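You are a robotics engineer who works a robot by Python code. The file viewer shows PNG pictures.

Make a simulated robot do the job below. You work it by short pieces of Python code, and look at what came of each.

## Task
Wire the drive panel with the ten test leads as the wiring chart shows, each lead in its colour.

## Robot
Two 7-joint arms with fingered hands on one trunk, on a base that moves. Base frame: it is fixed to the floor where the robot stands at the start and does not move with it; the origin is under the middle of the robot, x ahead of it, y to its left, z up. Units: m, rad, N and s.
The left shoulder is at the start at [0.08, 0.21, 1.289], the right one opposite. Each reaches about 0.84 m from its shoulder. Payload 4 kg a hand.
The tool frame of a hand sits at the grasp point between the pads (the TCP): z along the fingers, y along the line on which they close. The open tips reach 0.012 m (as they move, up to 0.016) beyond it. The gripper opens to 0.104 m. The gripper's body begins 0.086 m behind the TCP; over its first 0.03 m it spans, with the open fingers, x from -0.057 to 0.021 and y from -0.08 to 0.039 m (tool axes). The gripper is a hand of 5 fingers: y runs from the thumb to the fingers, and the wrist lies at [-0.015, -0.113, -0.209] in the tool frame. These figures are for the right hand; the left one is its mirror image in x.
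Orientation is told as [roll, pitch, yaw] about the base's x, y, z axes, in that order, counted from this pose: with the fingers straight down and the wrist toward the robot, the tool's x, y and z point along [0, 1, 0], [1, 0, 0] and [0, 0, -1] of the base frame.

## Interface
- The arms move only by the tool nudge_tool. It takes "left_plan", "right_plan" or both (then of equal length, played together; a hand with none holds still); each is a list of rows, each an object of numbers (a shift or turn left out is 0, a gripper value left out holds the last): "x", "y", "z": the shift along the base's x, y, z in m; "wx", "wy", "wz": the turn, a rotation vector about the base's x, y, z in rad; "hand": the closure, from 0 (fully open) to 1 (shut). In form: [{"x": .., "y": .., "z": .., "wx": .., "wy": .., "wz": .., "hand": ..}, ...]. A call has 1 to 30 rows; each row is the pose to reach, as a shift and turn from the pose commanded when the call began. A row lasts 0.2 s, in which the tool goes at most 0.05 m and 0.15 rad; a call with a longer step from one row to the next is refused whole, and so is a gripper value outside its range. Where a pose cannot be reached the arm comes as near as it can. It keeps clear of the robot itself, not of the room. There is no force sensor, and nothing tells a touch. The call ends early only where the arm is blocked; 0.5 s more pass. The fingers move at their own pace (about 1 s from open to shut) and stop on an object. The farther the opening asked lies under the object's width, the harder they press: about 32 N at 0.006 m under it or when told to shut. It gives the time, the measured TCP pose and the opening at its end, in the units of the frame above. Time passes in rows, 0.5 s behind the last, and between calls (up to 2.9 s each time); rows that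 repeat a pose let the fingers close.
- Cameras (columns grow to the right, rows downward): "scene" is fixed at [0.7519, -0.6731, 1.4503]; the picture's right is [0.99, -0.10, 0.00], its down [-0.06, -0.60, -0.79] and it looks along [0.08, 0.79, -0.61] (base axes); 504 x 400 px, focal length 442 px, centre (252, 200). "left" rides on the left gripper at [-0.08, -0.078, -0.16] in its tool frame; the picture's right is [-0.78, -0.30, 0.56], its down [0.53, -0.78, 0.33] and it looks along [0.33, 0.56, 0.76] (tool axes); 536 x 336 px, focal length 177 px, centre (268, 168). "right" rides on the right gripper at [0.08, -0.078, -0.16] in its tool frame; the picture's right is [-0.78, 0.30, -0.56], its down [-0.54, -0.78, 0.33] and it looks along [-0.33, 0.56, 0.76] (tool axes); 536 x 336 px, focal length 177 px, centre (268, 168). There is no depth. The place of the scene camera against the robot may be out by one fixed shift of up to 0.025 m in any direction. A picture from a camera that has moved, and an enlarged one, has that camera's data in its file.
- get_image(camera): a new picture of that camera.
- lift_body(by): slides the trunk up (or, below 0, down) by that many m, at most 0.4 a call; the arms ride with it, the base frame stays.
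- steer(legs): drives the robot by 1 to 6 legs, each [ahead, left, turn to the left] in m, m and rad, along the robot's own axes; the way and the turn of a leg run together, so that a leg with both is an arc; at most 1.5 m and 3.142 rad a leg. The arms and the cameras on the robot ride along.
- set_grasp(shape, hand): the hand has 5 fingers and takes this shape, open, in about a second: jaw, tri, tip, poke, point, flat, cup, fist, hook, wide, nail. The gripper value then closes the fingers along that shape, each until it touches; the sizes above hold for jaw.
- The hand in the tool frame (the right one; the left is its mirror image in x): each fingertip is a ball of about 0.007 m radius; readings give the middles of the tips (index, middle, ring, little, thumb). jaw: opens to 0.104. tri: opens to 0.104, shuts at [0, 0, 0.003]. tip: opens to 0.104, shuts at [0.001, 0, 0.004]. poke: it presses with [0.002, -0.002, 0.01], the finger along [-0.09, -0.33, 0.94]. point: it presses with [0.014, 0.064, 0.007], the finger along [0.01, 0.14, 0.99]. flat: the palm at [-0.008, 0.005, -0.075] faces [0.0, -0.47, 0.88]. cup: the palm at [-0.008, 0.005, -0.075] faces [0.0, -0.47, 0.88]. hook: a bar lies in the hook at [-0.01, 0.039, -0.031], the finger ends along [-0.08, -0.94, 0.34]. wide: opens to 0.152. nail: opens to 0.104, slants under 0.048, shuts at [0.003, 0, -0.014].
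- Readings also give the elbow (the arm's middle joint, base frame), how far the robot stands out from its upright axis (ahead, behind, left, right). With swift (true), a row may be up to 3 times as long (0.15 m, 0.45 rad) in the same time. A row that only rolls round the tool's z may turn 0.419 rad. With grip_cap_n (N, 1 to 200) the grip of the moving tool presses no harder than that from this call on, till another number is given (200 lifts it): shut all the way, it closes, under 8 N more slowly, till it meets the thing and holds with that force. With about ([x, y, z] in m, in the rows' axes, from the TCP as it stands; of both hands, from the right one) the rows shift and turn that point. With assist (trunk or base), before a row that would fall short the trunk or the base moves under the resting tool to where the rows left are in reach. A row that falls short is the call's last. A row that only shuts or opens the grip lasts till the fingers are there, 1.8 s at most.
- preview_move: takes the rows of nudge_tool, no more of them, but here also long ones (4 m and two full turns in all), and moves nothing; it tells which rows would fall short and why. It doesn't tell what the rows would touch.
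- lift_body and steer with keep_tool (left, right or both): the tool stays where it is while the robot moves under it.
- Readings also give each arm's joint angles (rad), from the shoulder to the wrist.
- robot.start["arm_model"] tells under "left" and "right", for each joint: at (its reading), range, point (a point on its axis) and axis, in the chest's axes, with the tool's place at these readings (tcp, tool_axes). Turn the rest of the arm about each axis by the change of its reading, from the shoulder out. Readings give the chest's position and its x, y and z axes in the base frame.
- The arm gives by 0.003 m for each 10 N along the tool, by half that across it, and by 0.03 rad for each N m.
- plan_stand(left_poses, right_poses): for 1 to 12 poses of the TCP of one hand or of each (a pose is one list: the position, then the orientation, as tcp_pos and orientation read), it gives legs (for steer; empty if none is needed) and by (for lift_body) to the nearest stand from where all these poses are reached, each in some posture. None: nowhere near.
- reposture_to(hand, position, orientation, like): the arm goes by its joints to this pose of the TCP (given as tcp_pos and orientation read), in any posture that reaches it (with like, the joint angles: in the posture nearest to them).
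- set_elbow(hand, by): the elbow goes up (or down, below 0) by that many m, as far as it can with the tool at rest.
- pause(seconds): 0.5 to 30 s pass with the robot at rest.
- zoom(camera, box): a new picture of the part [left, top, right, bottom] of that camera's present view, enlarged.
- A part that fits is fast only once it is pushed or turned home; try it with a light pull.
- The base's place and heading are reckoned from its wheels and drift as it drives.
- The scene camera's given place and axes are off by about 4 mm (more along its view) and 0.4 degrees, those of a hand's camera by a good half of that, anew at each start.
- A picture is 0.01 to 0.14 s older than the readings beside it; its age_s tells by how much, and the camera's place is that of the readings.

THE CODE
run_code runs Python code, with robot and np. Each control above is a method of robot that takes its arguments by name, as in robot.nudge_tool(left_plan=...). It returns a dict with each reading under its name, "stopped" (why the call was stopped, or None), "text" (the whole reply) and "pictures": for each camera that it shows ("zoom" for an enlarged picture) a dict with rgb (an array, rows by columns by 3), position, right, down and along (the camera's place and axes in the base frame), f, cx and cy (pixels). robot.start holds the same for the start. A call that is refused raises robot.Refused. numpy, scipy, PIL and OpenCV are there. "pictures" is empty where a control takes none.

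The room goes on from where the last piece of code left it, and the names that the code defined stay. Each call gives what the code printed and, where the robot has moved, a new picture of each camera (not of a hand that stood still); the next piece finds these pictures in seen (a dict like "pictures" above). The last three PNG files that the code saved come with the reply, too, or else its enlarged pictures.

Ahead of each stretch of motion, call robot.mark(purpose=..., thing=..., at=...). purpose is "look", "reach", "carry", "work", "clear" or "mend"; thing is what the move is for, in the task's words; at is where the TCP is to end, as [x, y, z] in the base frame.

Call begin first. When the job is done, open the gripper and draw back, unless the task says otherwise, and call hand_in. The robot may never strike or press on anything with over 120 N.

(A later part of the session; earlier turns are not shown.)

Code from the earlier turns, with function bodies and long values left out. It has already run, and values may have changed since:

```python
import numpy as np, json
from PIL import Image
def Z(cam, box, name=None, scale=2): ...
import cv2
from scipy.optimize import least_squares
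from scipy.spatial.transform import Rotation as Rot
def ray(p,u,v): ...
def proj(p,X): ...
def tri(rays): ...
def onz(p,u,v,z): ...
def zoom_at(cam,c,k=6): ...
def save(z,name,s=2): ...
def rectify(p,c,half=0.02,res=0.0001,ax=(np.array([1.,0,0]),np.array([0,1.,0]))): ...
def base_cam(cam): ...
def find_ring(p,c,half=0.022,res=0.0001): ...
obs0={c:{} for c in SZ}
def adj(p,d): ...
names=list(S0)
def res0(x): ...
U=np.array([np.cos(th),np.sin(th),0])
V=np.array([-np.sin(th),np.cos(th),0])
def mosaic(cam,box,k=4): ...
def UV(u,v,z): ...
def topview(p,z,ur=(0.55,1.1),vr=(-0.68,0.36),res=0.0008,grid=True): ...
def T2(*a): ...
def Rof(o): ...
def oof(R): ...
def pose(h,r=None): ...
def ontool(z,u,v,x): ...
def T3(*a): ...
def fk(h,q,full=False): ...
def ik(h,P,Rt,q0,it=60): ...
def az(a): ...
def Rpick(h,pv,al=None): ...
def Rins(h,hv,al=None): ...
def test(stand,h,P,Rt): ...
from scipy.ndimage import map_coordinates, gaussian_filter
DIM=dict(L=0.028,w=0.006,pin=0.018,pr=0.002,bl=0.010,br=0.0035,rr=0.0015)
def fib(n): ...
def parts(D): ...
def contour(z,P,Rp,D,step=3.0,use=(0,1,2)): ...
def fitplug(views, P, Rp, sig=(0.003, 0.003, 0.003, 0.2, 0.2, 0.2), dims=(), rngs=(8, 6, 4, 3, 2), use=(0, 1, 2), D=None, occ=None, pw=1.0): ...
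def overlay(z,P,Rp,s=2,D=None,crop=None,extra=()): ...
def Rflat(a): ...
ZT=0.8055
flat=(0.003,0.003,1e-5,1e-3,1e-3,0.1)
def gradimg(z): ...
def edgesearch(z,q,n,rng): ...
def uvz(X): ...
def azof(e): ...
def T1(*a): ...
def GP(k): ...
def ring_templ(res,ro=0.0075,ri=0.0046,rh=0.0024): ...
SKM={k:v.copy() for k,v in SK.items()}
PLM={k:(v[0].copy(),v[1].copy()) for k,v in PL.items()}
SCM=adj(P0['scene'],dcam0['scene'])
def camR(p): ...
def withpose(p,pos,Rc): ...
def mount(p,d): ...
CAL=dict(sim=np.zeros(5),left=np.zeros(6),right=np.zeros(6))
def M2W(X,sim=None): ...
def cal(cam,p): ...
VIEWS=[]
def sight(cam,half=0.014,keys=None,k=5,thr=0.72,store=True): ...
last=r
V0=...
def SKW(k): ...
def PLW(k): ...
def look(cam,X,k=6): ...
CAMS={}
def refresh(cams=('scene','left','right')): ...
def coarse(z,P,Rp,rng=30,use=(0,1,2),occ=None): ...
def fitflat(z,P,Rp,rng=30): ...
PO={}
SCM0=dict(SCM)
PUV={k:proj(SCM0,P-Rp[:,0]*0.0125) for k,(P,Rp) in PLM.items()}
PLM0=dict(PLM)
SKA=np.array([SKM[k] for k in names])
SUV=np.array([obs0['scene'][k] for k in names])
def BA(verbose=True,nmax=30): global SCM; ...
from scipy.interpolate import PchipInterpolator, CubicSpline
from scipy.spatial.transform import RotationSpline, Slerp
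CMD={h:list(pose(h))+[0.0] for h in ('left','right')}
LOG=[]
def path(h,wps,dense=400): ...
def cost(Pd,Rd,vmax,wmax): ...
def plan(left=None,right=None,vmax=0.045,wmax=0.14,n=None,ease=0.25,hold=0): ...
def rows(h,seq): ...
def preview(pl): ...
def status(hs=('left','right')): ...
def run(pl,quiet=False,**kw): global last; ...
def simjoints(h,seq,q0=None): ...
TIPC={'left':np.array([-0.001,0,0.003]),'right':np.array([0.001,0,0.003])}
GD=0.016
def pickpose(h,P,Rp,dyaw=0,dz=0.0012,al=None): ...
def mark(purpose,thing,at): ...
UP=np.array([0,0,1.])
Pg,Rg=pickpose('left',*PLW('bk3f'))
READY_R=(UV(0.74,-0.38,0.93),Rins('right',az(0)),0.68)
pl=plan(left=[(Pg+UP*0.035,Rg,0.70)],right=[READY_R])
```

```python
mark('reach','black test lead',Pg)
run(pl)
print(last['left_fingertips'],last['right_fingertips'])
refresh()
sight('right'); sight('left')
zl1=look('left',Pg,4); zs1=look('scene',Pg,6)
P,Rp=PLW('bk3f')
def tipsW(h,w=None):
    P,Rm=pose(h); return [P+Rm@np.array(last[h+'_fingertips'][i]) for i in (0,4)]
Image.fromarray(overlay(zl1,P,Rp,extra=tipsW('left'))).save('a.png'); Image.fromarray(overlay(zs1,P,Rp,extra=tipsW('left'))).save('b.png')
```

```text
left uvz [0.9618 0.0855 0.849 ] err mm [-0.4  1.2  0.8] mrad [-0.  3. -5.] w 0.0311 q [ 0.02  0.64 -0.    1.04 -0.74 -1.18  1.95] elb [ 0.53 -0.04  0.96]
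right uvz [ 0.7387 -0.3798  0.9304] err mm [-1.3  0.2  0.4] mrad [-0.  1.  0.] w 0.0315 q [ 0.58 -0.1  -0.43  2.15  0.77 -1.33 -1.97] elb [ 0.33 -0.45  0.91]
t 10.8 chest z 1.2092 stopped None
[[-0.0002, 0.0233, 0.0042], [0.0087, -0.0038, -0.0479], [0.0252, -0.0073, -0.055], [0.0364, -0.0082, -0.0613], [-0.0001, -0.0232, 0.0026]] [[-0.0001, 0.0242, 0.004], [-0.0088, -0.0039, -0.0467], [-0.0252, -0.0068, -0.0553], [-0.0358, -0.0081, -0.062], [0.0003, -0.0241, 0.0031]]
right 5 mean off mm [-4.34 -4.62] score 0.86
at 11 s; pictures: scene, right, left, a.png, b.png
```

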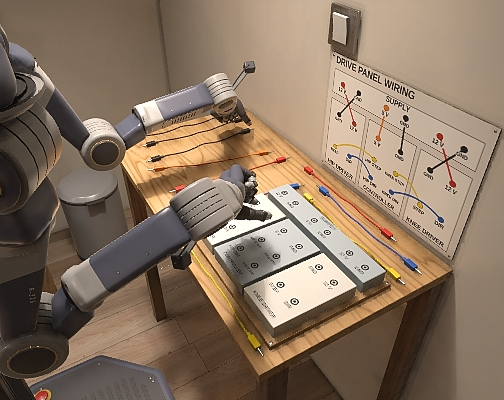

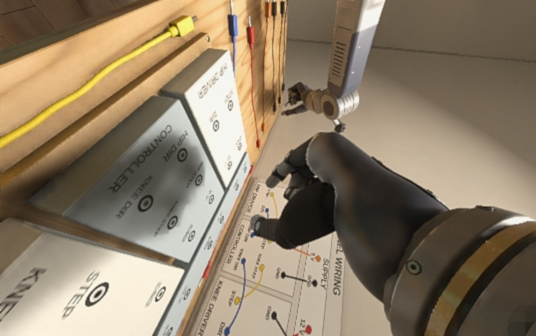

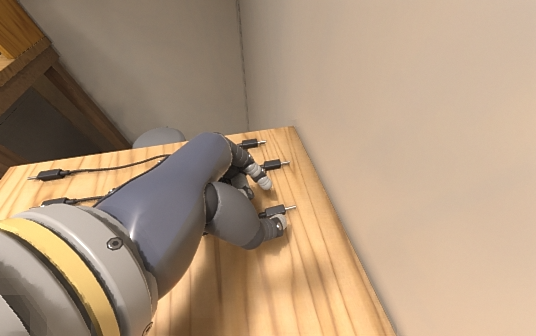

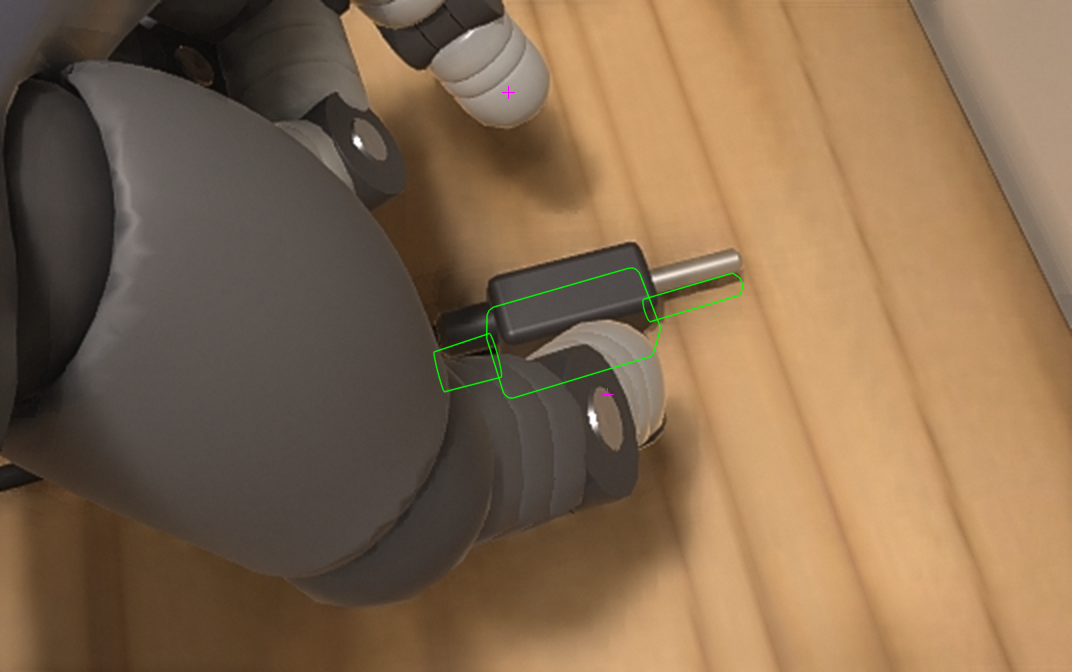

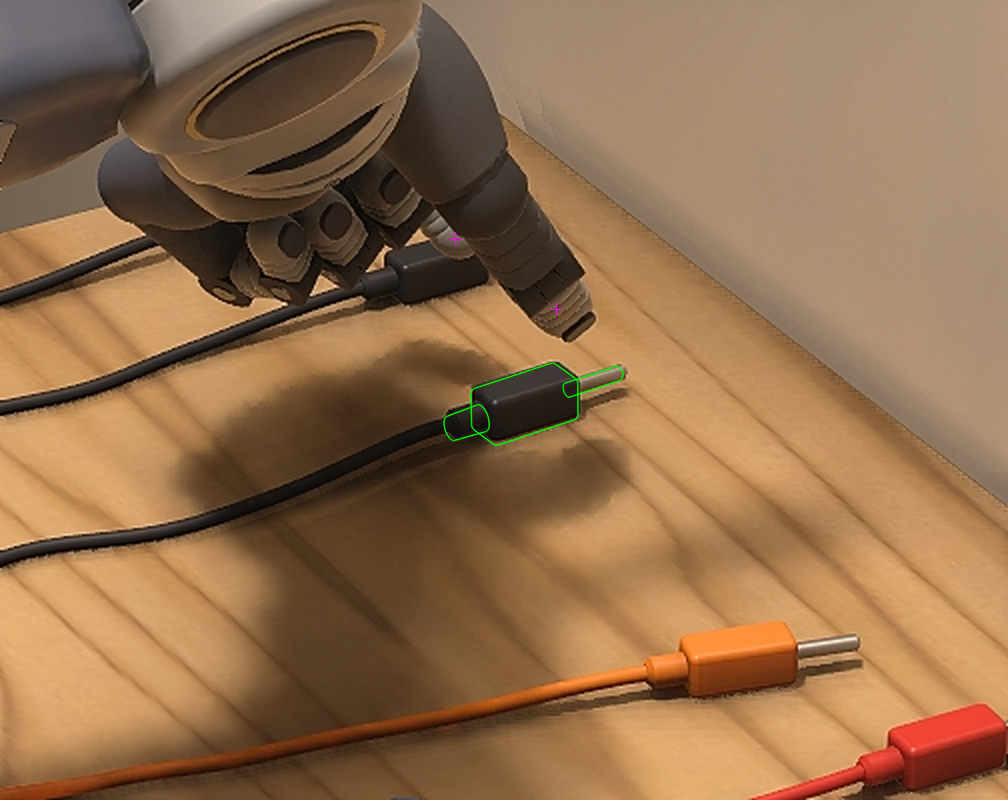

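```python
def addplugs(cam,ks,rng=35,name=None):
    v=VIEWS[-1] if False else None
    for w in VIEWS[::-1]:
        if w['cam']==cam and np.allclose(w['p']['position'],CAMS[cam]['position'],atol=2e-4): v=w;break
    if v is None: v=dict(cam=cam,p={a:b for a,b in CAMS[cam].items() if a!='rgb'},ob={}); VIEWS.append(v)
    ims=[]
    for k in ks:
        P,Rp=PLW(k); z=look(cam,P); P2,R2,e,sc=fitflat(z,P,Rp,rng)
        v.setdefault('pl',{})[k]=proj(cal(cam,CAMS[cam]),P2-R2[:,0]*0.0125)
        print(cam,k,np.round(1000*(uvz(P2)-uvz(P)),1),round(azof(R2[:,0])-azof(Rp[:,0]),1),round(e,2),round(sc,1)); ims.append(overlay(z,P2,R2,s=1,crop=280))
    Image.fromarray(np.hstack(ims)).save(name or cam+'.png')
    return v
vl=addplugs('left',['bk3f','bk2f','bk1f','bk1n'])
vr=addplugs('right',['y1l','b1n','r1n'])
print({k:(np.round(o[2]*1000,1),round(o[1],2)) for k,o in vr['ob'].items()})
```

```text
left bk3f [1.  4.1 0. ] -1.1 0.26 5.5
left bk2f [0.7 3.8 0. ] -0.5 0.32 7.4
left bk1f [0.9 3.7 0. ] -1.4 0.34 7.2
left bk1n [0.1 4.  0. ] 0.6 0.33 7.2
right y1l [-4.6 -5.   0. ] -0.7 0.36 6.7
right b1n [-5.5 -6.2  0. ] -0.4 0.34 8.6
right r1n [-5.9 -6.2  0. ] -0.2 0.33 8.8
{'CG': (array([-5., -5.,  0.]), 0.79), 'CKS': (array([-4.8, -4.8,  0. ]), 0.91), 'CHD': (array([-3.6, -5. ,  0. ]), 0.78), 'CKD': (array([-4. , -4.6,  0. ]), 0.89), 'KS': (array([-4.3, -3.7,  0. ]), 0.94)}
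at 11 s; pictures: left.png, right.png
```

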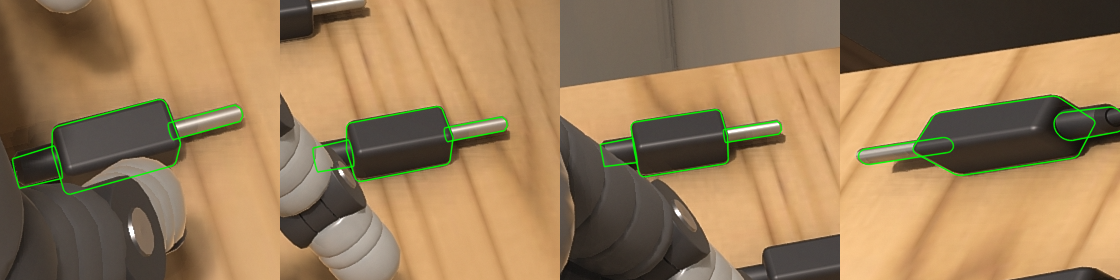

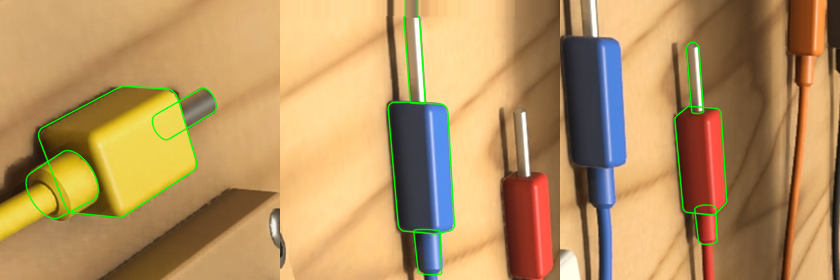

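```python
vr=sight('right',half=0.02)
VIEWS.pop()
w=[v for v in VIEWS if v['cam']=='right'][-1]; w['ob']=vr['ob']; print({k:(np.round(o[2]*1000,1),round(o[1],2)) for k,o in vr['ob'].items()})
BA()
P,Rp=PLW('bk3f'); print(uvz(P))
zl1=look('left',Pg,4); zs1=look('scene',Pg,6); zs2=look('scene',pose('right')[0],6); zr1=look('right',pose('right')[0],4)
Image.fromarray(overlay(zl1,P,Rp,extra=tipsW('left'))).save('a.png'); Image.fromarray(overlay(zs2,None,None,extra=tipsW('right'))).save('b.png');Image.fromarray(overlay(zr1,None,None,extra=tipsW('right'))).save('c.png')
```

```text
right 17 mean off mm [-5.33 -5.86] score 0.93
{'S12a': (array([-6.5, -8.2,  0. ]), 0.93), 'SGa': (array([-6.7, -7.4,  0. ]), 0.93), 'S5': (array([-6.9, -6.1,  0. ]), 0.94), 'SGb': (array([-7. , -5.4,  0. ]), 0.94), 'S12c': (array([-7.2, -4.2,  0. ]), 0.95), 'HG': (array([-5.2, -7.9,  0. ]), 0.93), 'H12': (array([-5.3, -7.1,  0. ]), 0.94), 'HS': (array([-3.6, -7.4,  0. ]), 0.94), 'HD': (array([-3.8, -6.7,  0. ]), 0.94), 'C5': (array([-5.5, -5.9,  0. ]), 0.95), 'CG': (array([-5.7, -5. ,  0. ]), 0.95), 'CHS': (array([-4.6, -5.8,  0. ]), 0.9), 'CKS': (array([-4.8, -4.8,  0. ]), 0.91), 'CHD': (array([-3.6, -5.6,  0. ]), 0.91), 'CKD': (array([-4. , -4.6,  0. ]), 0.89), 'KG': (array([-5.9, -3.9,  0. ]), 0.94), 'KS': (array([-4.3, -3.7,  0. ]), 0.94)}
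sim [-1.08 -2.48 -3.37  5.95  8.77] +- [0.49 0.75 1.1  0.98 1.12]
left [-0.74  2.22  0.01  3.08  1.34 -5.41] +- [0.58 0.55 1.23 1.15 1.03 1.07]
right [ 0.23  1.03  0.77 -2.44 -2.62 -0.76] +- [0.93 0.51 1.01 1.08 0.85 0.88]
sc [ 0.17 -0.17 -0.24  0.33  0.11  0.15 -1.15] +- [0.3  0.17 0.31 0.33 0.35 0.2  0.12]
px [0.02 0.01 0.04 0.03 0.07 0.11 0.06 0.11]
view noise rms [0.32 0.27 0.39 0.49 0.63 1.11]
panel z 0.8432 plug axis z 0.8067
[0.9811 0.0882 0.8067]
at 11 s; pictures: a.png, b.png, c.png
```

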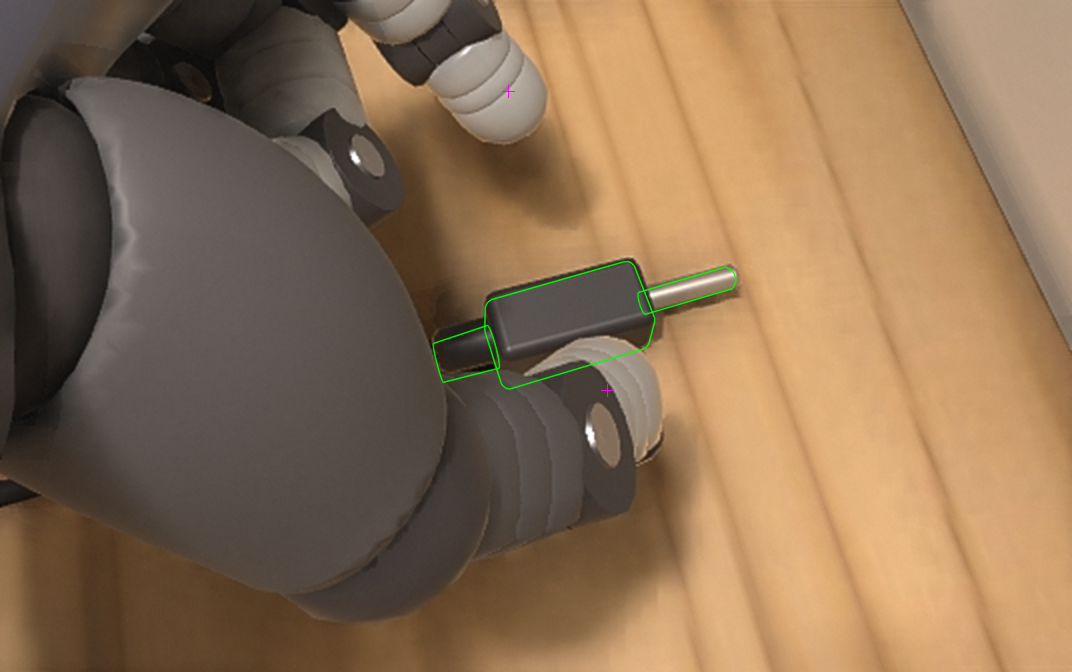

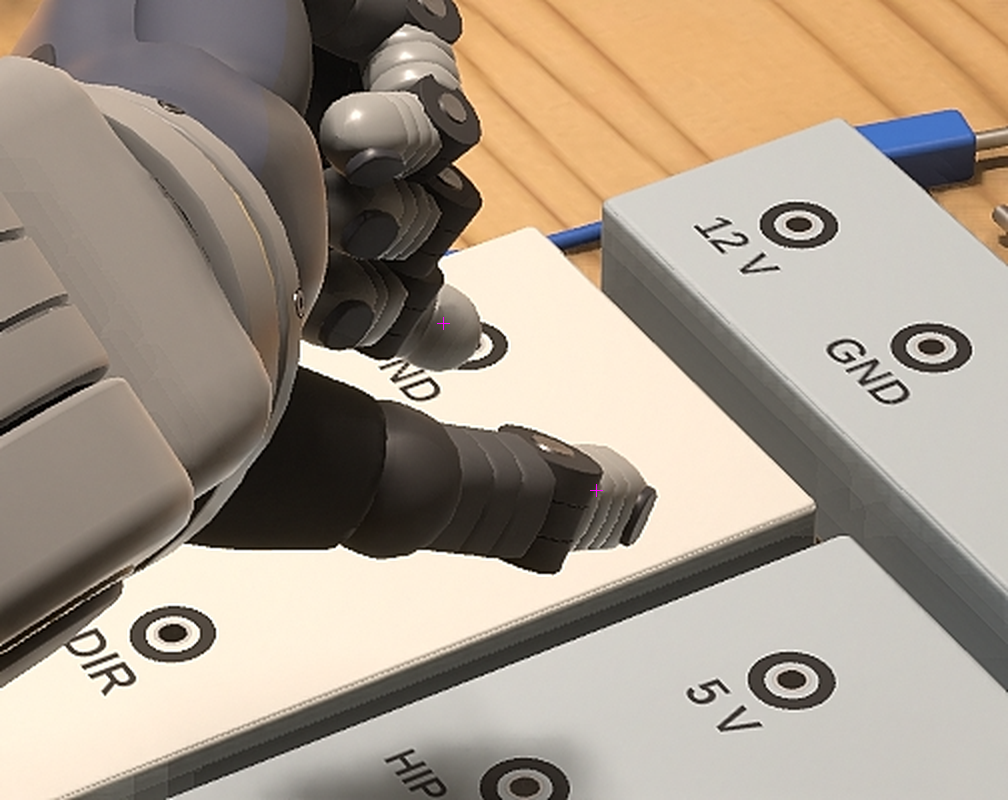

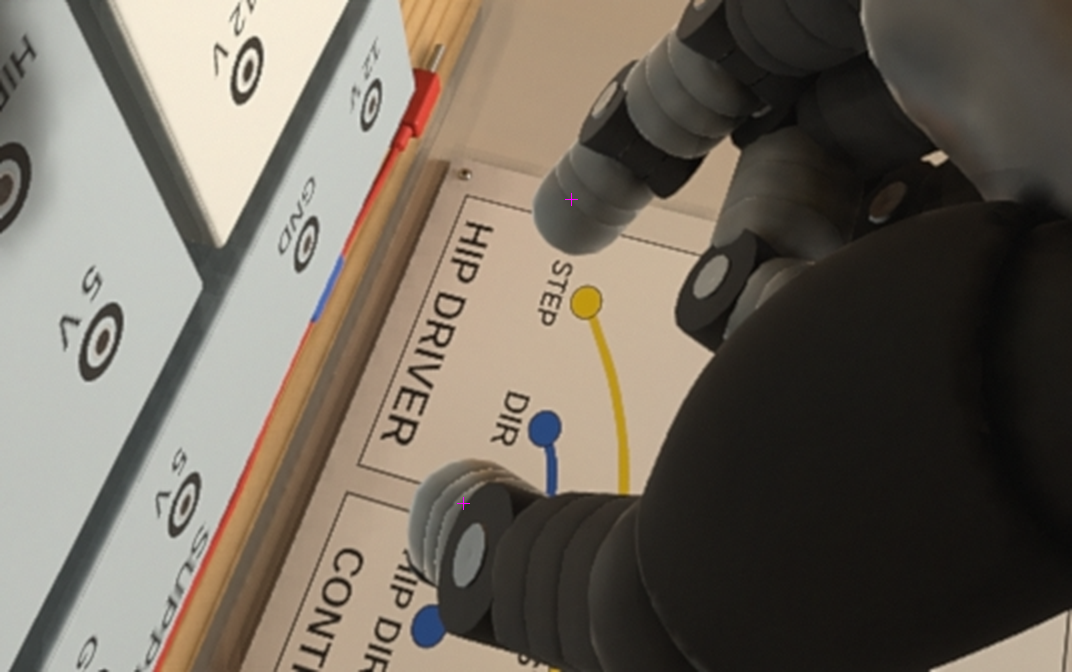

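```python
DIM.update(L=0.0253,w=0.0059)
def overlay_mk(im,z,pts,s=2):
    for X in pts:
        u=proj(z,X)*s-0.5; cv2.drawMarker(im,(int(round(u[0])),int(round(u[1]))),(255,0,255),cv2.MARKER_CROSS,14,2)
    return im
P,Rp=PLW('bk3f'); P2,R2,e,sc=fitflat(look('left',P),P,Rp,15); print(uvz(P),uvz(P2))
Pg,Rg=pickpose('left',(P+P2)/2,R2,dz=0.002)
off=pose('left')[0]-CMD['left'][0]; print('off',off)
Pg=Pg-0.6*off
run(plan(left=[(Pg+UP*0.012,Rg,0.72),(Pg,Rg,0.74)],vmax=0.012))
refresh(); print(last['left_fingertips'])
zl1=look('left',Pg,5); zs1=look('scene',Pg,6)
Image.fromarray(overlay_mk(overlay(zl1,P,Rp),zl1,tipsW('left'))).save('a.png'); Image.fromarray(overlay_mk(overlay(zs1,P,Rp),zs1,tipsW('left'))).save('b.png')
save(look('right',Pg,6),'c.png')
```

```text
[0.9811 0.0882 0.8067] [0.9815 0.0884 0.8067]
off [-0.00085167  0.00097331  0.00084221]
left uvz [0.9616 0.0865 0.8126] err mm [-1.4 -0.1  2.6] mrad [1. 2. 1.] w 0.0264 q [ 0.03  0.62 -0.01  0.95 -0.77 -1.09  2.03] elb [ 0.53 -0.04  0.95]
t 12.3 chest z 1.2093 stopped None
[[-0.0001, 0.0193, 0.004], [0.0087, -0.0038, -0.0479], [0.0252, -0.0073, -0.055], [0.0355, -0.009, -0.0612], [-0.0008, -0.0195, 0.0027]]
at 12 s; pictures: scene, left, a.png, b.png, c.png
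```

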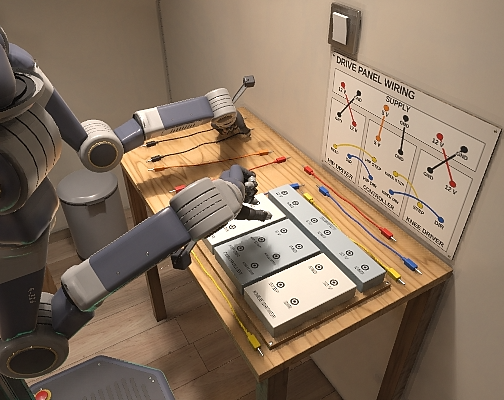

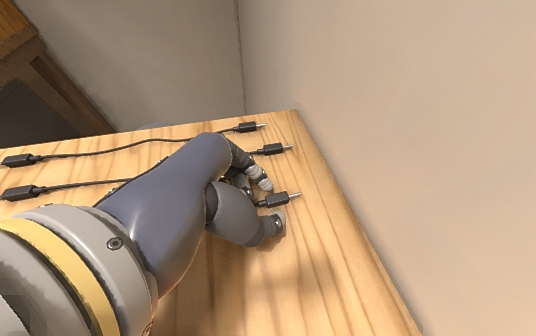

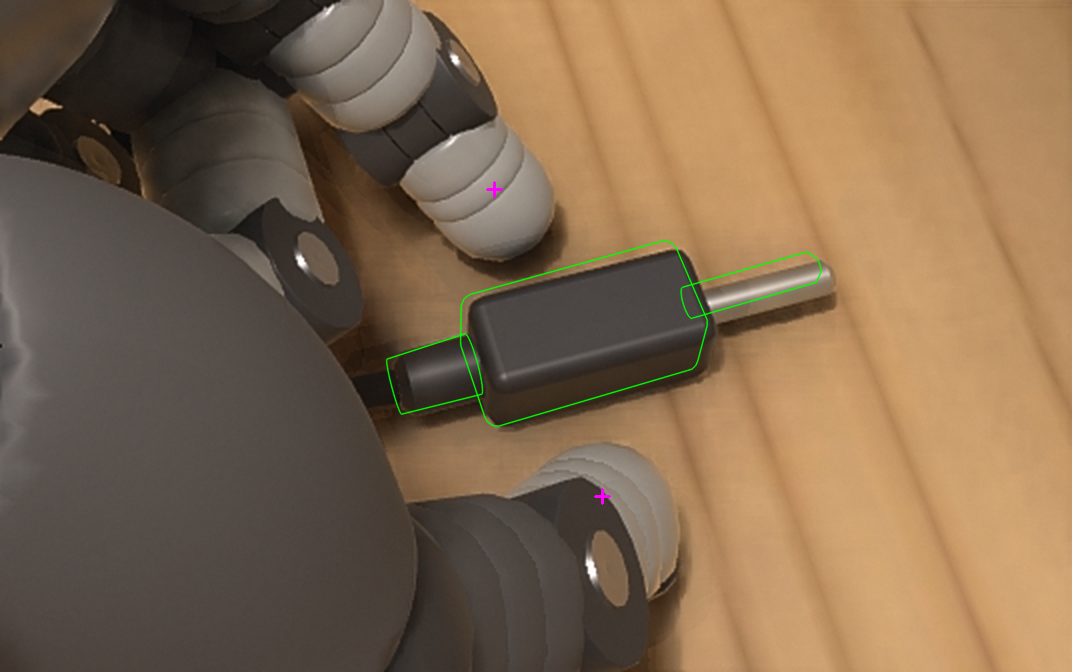

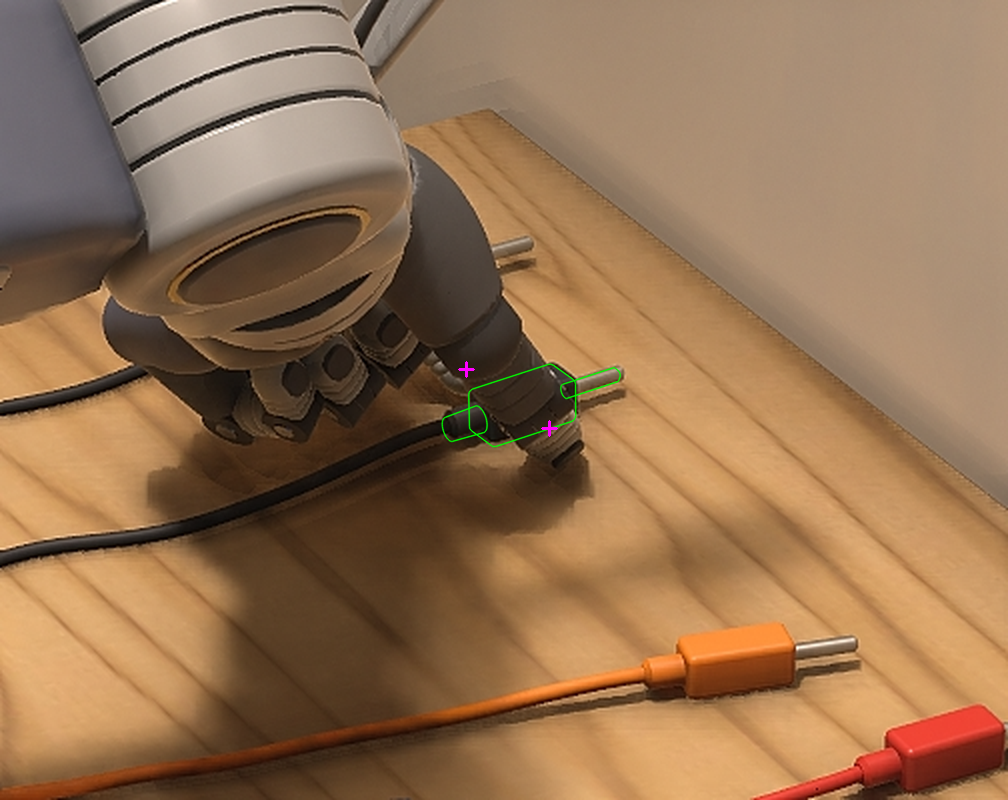

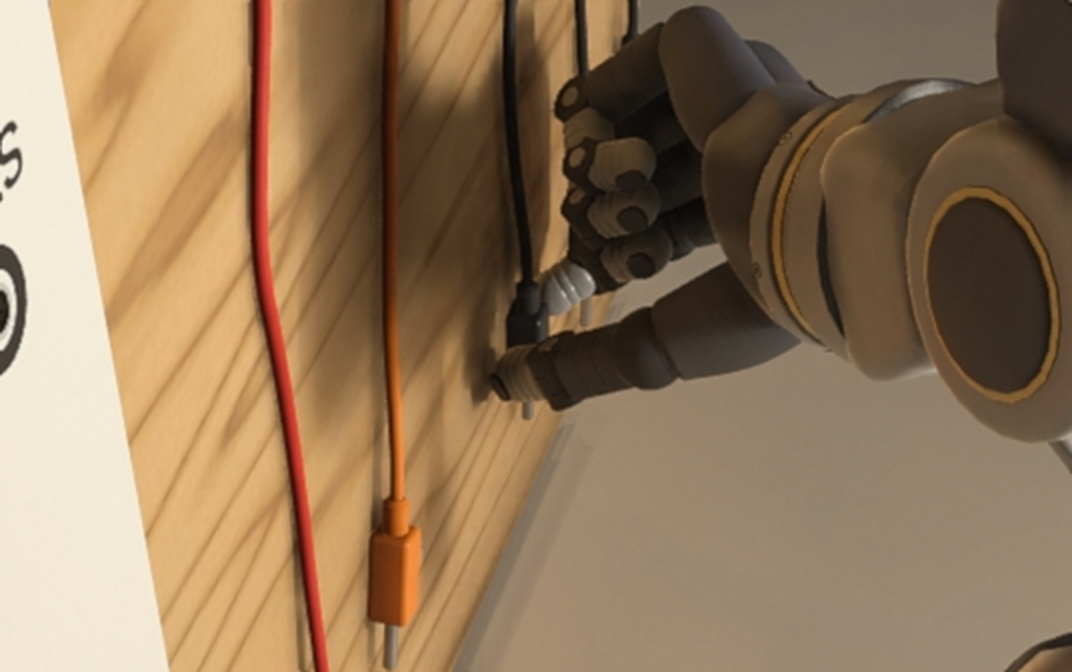

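```python
def grip(h,g,n=1,**kw): return run({h:[(CMD[h][0],CMD[h][1],g)]*n},**kw)
grip('left',1.0)
print(last['left_fingertips'])
refresh()
zl1=look('left',Pg,5); save(zl1,'a.png')
mark('carry','black test lead',SKW('KG')+UP*0.02)
run(plan(left=[(CMD['left'][0]+UP*0.03,CMD['left'][1],1.0)],vmax=0.015))
print(last['left_fingertips'])
refresh()
zl1=look('left',pose('left')[0],5); zs1=look('scene',pose('left')[0],6)
save(zl1,'b.png'); save(zs1,'c.png')
```

```text
left uvz [0.9631 0.0855 0.8128] err mm [ 0.1 -1.1  2.8] mrad [0. 2. 1.] w 0.0083 q [ 0.03  0.62 -0.01  0.95 -0.76 -1.09  2.03] elb [ 0.53 -0.04  0.95]
t 13.0 chest z 1.2093 stopped None
[[-0.0014, 0.0112, 0.0048], [0.0087, -0.0038, -0.0479], [0.0252, -0.0073, -0.055], [0.0355, -0.009, -0.0612], [-0.0017, -0.015, 0.0048]]
left uvz [0.9637 0.0866 0.8401] err mm [0.7 0.  0.1] mrad [0. 4. 1.] w 0.006 q [ 0.03  0.63 -0.    1.02 -0.74 -1.15  1.96] elb [ 0.53 -0.04  0.95]
t 14.2 chest z 1.2092 stopped None
[[-0.0006, 0.0096, 0.0038], [0.0087, -0.003, -0.0545], [0.025, -0.007, -0.0629], [0.0358, -0.0074, -0.068], [-0.0014, -0.0122, 0.0029]]
at 14 s; pictures: scene, left, a.png, b.png, c.png
```

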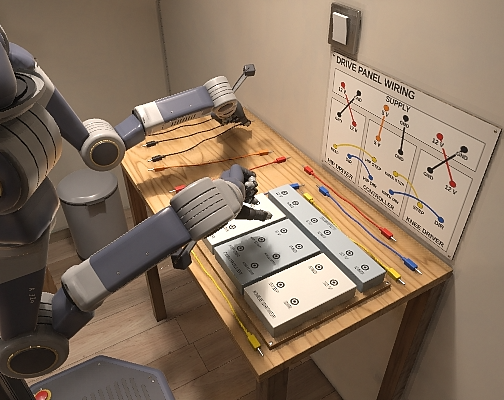

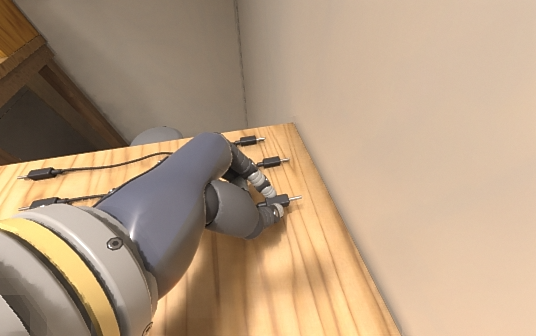

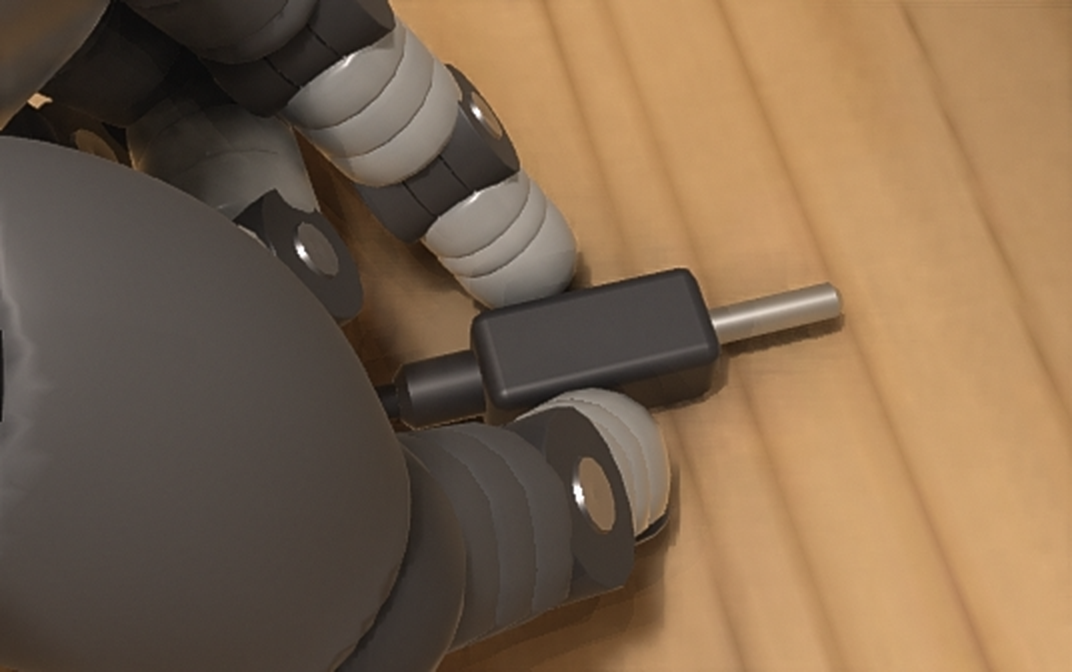

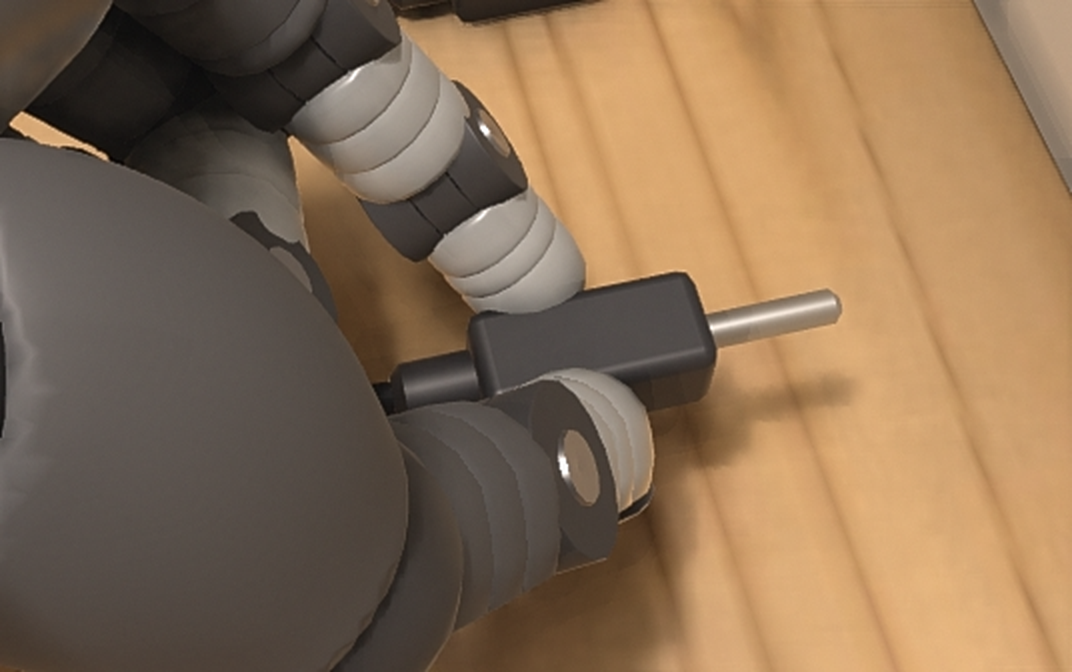

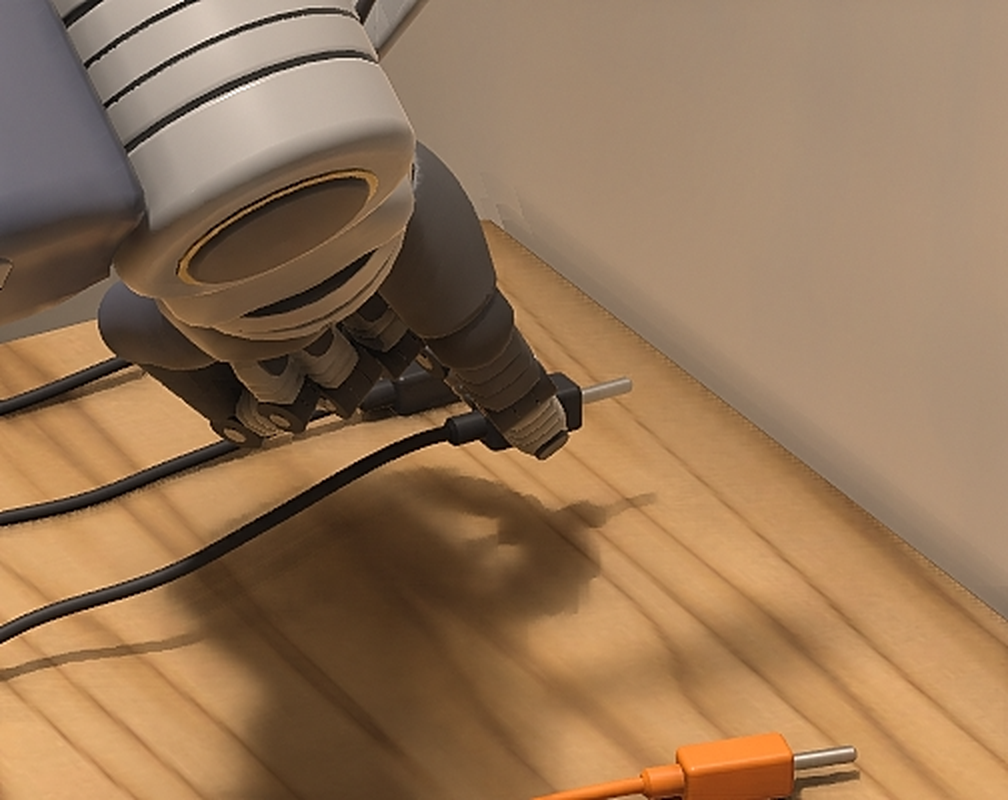

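```python
HS=[((0.001,-0.012,0.003),0.0088),((0.002,-0.017,-0.008),0.0095),((0.002,-0.022,-0.018),0.011),((0.002,-0.03,-0.035),0.011),((0.003,-0.037,-0.05),0.014),((0.003,-0.037,-0.075),0.022),((0.001,0.011,0.004),0.008),((0.003,0.022,-0.010),0.009)]
def handocc(h,Pp):
    P,Rm=pose(h); s=np.array([1 if h=='right' else -1,1,1]); C=np.array([P+Rm@(np.array(c)*s) for c,_ in HS]); rad=np.array([r for _,r in HS])
    def occ(z,q):
        o,d=ray(z,q[0],q[1]); t=(C-o)@d; dist=np.linalg.norm(C-o-t[:,None]*d,axis=1)
        return bool(((dist<rad)&((t<(Pp-o)@d+0.004)|(np.arange(len(C))==6)|(np.arange(len(C))==0))).any())
    return occ
INH={}
def inhand_set(h,P,Rp):
    Pt,Rt=pose(h); INH[h]=(Rt.T@(P-Pt),Rt.T@Rp)
def inhand_get(h,Pt=None,Rt=None):
    if Pt is None: Pt,Rt=pose(h)
    return Pt+Rt@INH[h][0],Rt@INH[h][1]
def inhand_print(h):
    P,Rp=INH[h]; s=1 if h=='right' else -1; e=Rp[:,0]
    tc=(np.array(last[h+'_fingertips'][0])+np.array(last[h+'_fingertips'][4]))/2
    loc=Rp.T@(tc-P)
    yy=Rp.T@np.array([0,1.,0])
    print(h,'in hand: alpha %.1f skew %.1f roll %.1f'%(np.degrees(np.arctan2(e[2],s*e[0])),np.degrees(np.arcsin(e[1])),(np.degrees(np.arctan2(yy[2],yy[1]))+45)%90-45),'tip',np.round(1000*(P+e*DIM['pin']),1),'pinch in plug',np.round(1000*loc,1))
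def measure(h,cams,coarse_rng=25,sig=(0.002,0.0015,0.0015,0.15,0.15,0.15),name='a.png',use=(0,1,2),s=1.5,crop=480,extra=()):
    P,Rp=inhand_get(h); zs=[look(c,P,6) for c in cams]; occ=handocc(h,P)
    if coarse_rng:
        d,sc=coarse(zs[0],P,Rp,coarse_rng,use=use,occ=occ); z=zs[0]; dep=(P-z['position'])@z['along']
        P=P+(z['right']*d[0]+z['down']*d[1])*dep/z['f']
    P,Rp,_,e=fitplug(zs[:1],P,Rp,sig=sig,rngs=(8,6,4,3),occ=occ,use=use,pw=1.5)
    if len(zs)>1: P,Rp,_,e=fitplug(zs,P,Rp,sig=sig,rngs=(6,5,4,3,2),occ=occ,use=use,pw=1.5)
    inhand_set(h,P,Rp); inhand_print(h); print('  rms',round(e,2),'pin dir',uvz(Rp[:,0]),'tip',uvz(P+Rp[:,0]*DIM['pin']))
    Image.fromarray(np.hstack([overlay(z,P,Rp,s=s*(1.5 if c=='scene' else 1),crop=crop,extra=extra) for c,z in zip(cams,zs)])).save(name)
    return zs
P,Rp=PLW('bk3f'); INH['left']=(Rg.T@(P-Pg-UP*0.002),Rg.T@Rp)
refresh(); zs=measure('left',['left','scene'])
```

```text
left in hand: alpha 35.8 skew -4.1 roll -9.8 tip [-25.2  -4.3  23.3] pinch in plug [-15.4   1.1   1.9]
  rms 0.34 pin dir [ 0.9997 -0.0166  0.0178] tip [0.998  0.0842 0.8365]
at 14 s; pictures: a.png
```

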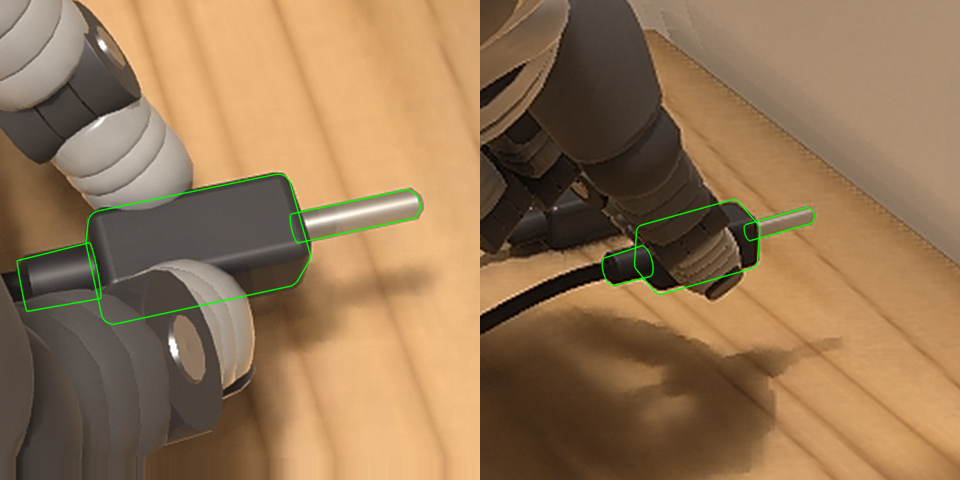

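```python
DIM.update(pin=0.0163)
def Ryt(h,psi,tau):
    # psi: azimuth of tool y, tau: lean (-37 pick, +53 plug in)
    s=1 if h=='right' else -1
    return Rpick(h,az(psi+90*s),np.radians(-tau))
assert np.allclose(Ryt('left',-90,53),Rins('left',az(0)),atol=1e-6) and np.allclose(Ryt('right',90,53),Rins('right',az(0)),atol=1e-6)
def wp(h,u,v,z,psi,tau,g=None): return (UV(u,v,z),Ryt(h,psi,tau),g)
def show(pl,step=2):
    for h in pl:
        J=simjoints(h,pl[h]); print(h,'min margin',J[:,-1].min().round(2),'max err',J[:,-2].max().round(4),'max dq',np.abs(np.diff(J[:,:7],axis=0)).max().round(2))
        if step:
            for i in list(range(0,len(J)-1,step))+[len(J)-1]: print('  ',uvz(pl[h][i][0]).round(3),J[i].round(2))
L='left';Rr='right'
pl=plan(left=[wp(L,0.90,0.085,0.90,75,-15),wp(L,0.83,0.08,0.98,45,20),wp(L,0.79,0.06,1.06,5,45),wp(L,0.80,-0.05,1.10,-35,53),wp(L,0.82,-0.22,1.10,-75,53),wp(L,0.82,-0.27,1.10,-90,53)])
show(pl); preview(pl)
```

```text
left min margin 0.35 max err 0.0 max dq 0.22
   [0.962 0.087 0.841] [ 0.    0.64  0.05  1.01 -0.76 -1.13  1.93  0.    0.88]
   [0.943 0.086 0.858] [-0.04  0.62  0.16  1.14 -0.72 -1.2   1.67  0.    0.8 ]
   [0.91  0.085 0.89 ] [-0.07  0.65  0.25  1.29 -0.65 -1.39  1.25  0.    0.62]
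   [0.882 0.084 0.919] [-0.12  0.7   0.32  1.37 -0.7  -1.53  0.9   0.    0.48]
   [0.856 0.083 0.946] [-0.19  0.75  0.39  1.43 -0.81 -1.62  0.57  0.    0.39]
   [0.835 0.081 0.972] [-0.29  0.82  0.49  1.46 -0.96 -1.66  0.24  0.    0.35]
   [0.817 0.078 1.   ] [-0.42  0.83  0.59  1.57 -1.07 -1.6  -0.07  0.    0.41]
   [0.801 0.072 1.028] [-0.57  0.82  0.69  1.73 -1.11 -1.52 -0.39  0.    0.49]
   [0.791 0.064 1.054] [-0.69  0.82  0.75  1.86 -1.1  -1.44 -0.7   0.    0.56]
   [0.791 0.044 1.074] [-0.79  0.83  0.81  1.98 -0.98 -1.4  -1.    0.    0.58]
   [ 0.795 -0.     1.092] [-0.89  0.84  0.82  2.08 -0.85 -1.42 -1.23  0.    0.49]
   [ 0.8   -0.053  1.1  ] [-0.95  0.82  0.8   2.13 -0.68 -1.46 -1.39  0.    0.43]
   [ 0.809 -0.116  1.1  ] [-0.97  0.8   0.77  2.12 -0.48 -1.53 -1.48  0.    0.44]
   [ 0.818 -0.187  1.1  ] [-0.93  0.78  0.68  2.05 -0.26 -1.58 -1.53  0.    0.43]
   [ 0.82  -0.244  1.1  ] [-0.83  0.77  0.56  1.97 -0.01 -1.63 -1.58  0.    0.38]
   [ 0.82  -0.269  1.1  ] [-0.7   0.75  0.42  1.92  0.17 -1.65 -1.56  0.    0.36]
   [ 0.82 -0.27  1.1 ] [-0.64  0.74  0.35  1.92  0.21 -1.64 -1.52  0.    0.37]
32 rows; every row is in reach
left fingertips at the last pose, as now bent (base frame): [[0.865, 0.081, 1.097], [0.822, 0.075, 1.141], [0.824, 0.08, 1.158], [0.826, 0.081, 1.17], [0.855, 0.1, 1.098]]
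at 14 s; pictures: scene
```

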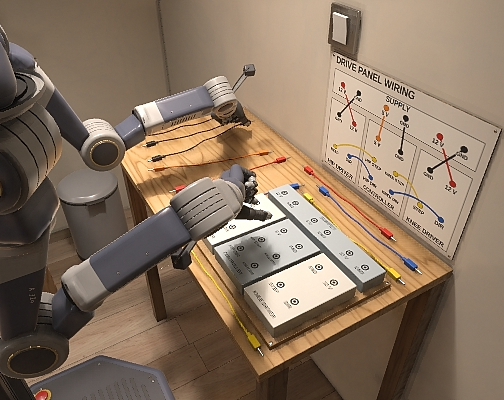

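```python
pl=plan(left=[wp(L,0.90,0.085,0.90,75,-15),wp(L,0.83,0.08,0.98,45,20),wp(L,0.79,0.06,1.06,5,45),wp(L,0.80,-0.05,1.10,-35,53),wp(L,0.82,-0.22,1.10,-75,53),wp(L,0.82,-0.27,1.10,-90,53)],n=30,ease=0.1)
print(max(Rot.from_matrix(pl[L][i+1][1]@pl[L][i][1].T).magnitude() for i in range(29)))
run(pl)
refresh()
save(look('scene',UV(0.84,-0.27,1.0),2),'a.png')
save(look('right',UV(0.84,-0.27,0.97),1.5),'b.png')
zs=measure('left',['left','scene'],name='c.png')
```

```text
0.13862879026021724
left uvz [ 0.8198 -0.2711  1.1019] err mm [-0.2 -1.1  1.9] mrad [ 2.  3. -0.] w 0.0058 q [ 0.08  0.8  -0.54  1.92  0.55 -1.47 -1.05] elb [ 0.57 -0.02  0.99]
t 20.7 chest z 1.2091 stopped None
left in hand: alpha 28.1 skew -8.3 roll -9.2 tip [-26.6  -8.6  23. ] pinch in plug [-12.6   9.   14.8]
  rms 0.23 pin dir [-0.1554  0.1475 -0.9768] tip [ 0.8221 -0.2624  1.0668]
at 21 s; pictures: scene, left, a.png, b.png, c.png
```

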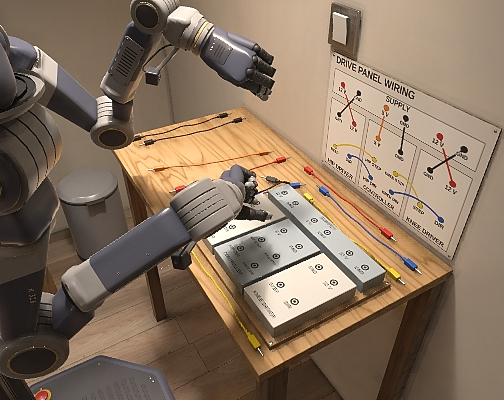

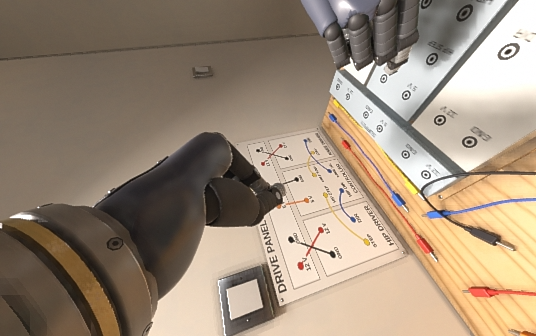

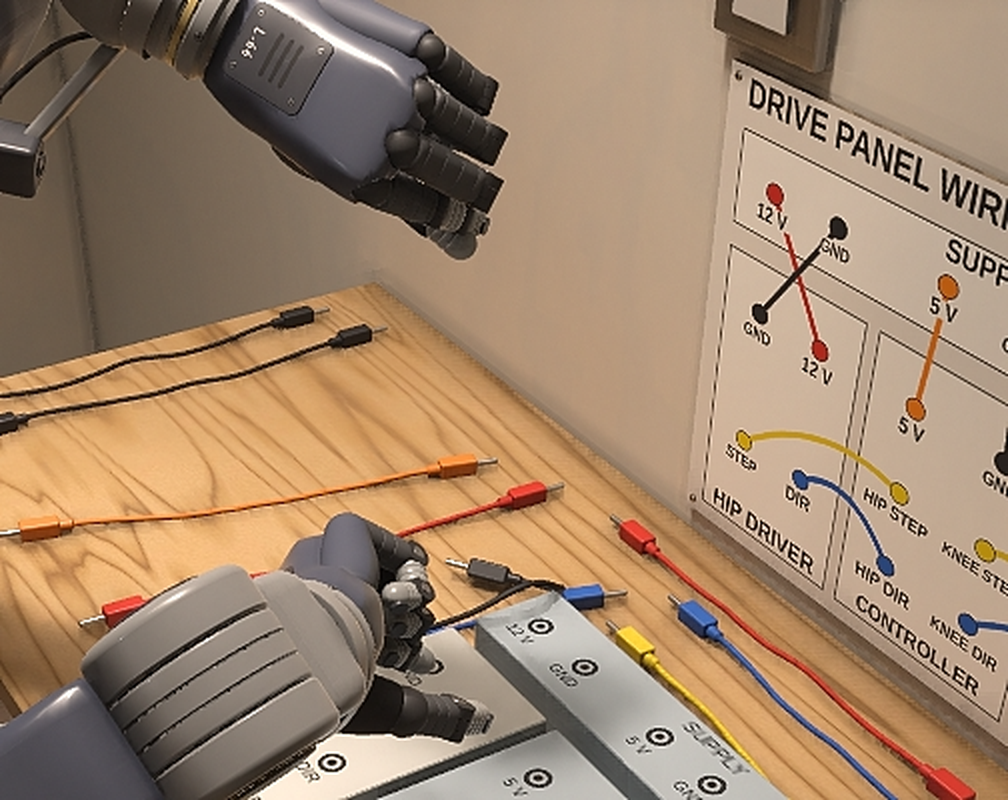

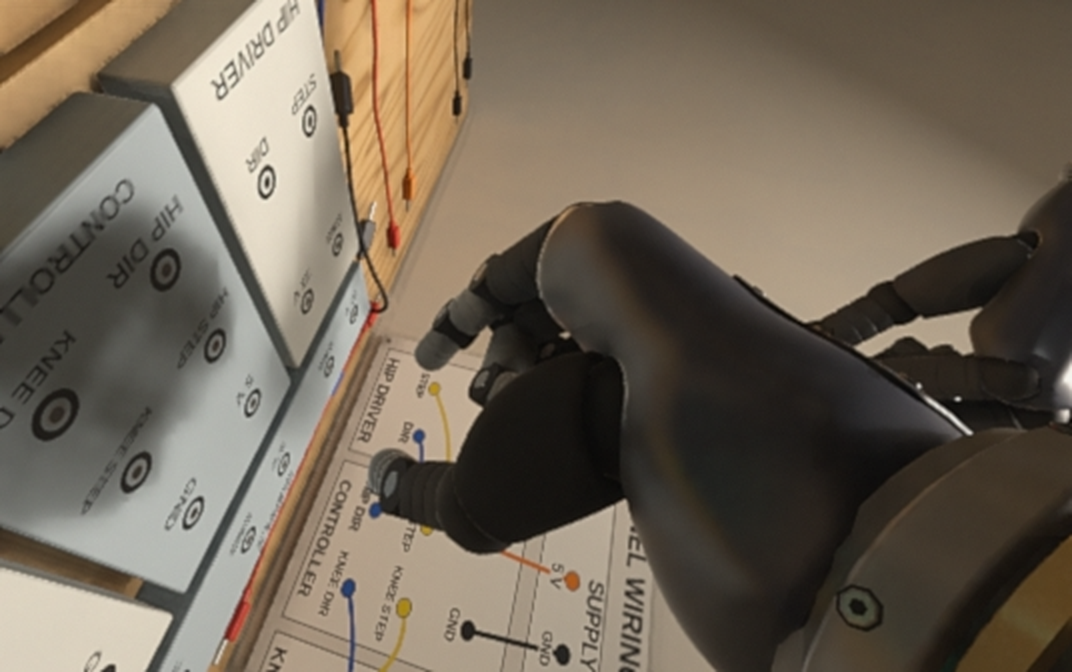

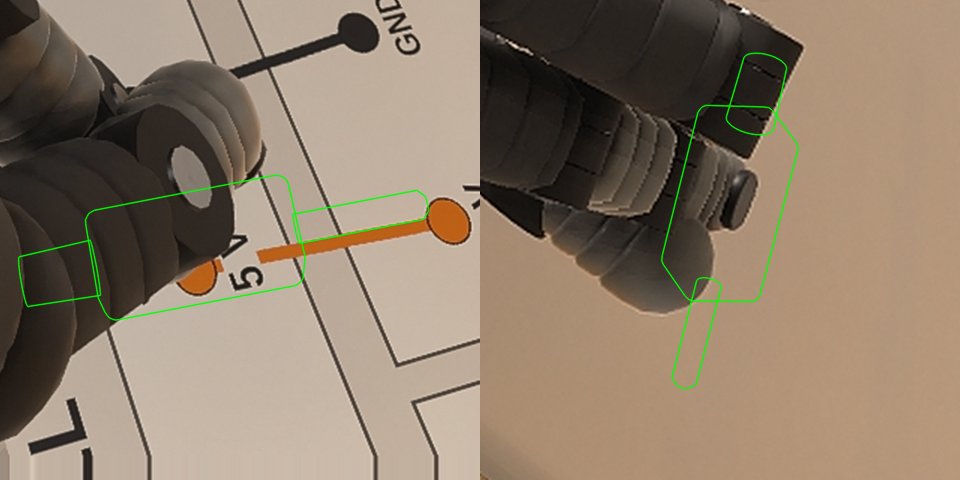

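```python
print(last['left_fingertips'],last['left_gripper_width'])
sight('left')
save(look('left',UV(0.8,-0.2,0.82),2.2),'a.png')
save(look('right',UV(0.75,-0.22,0.84),4),'b.png')
save(look('left',pose('left')[0],4),'c.png')
```

```text
[[-0.0037, -0.008, -0.0018], [0.0081, -0.0016, -0.0598], [0.0258, -0.0046, -0.0664], [0.0376, -0.0051, -0.0708], [-0.0158, 0.0122, -0.0065]] 0.0058
left 13 mean off mm [-0.89  1.84] score 0.96
at 21 s; pictures: a.png, b.png, c.png
```

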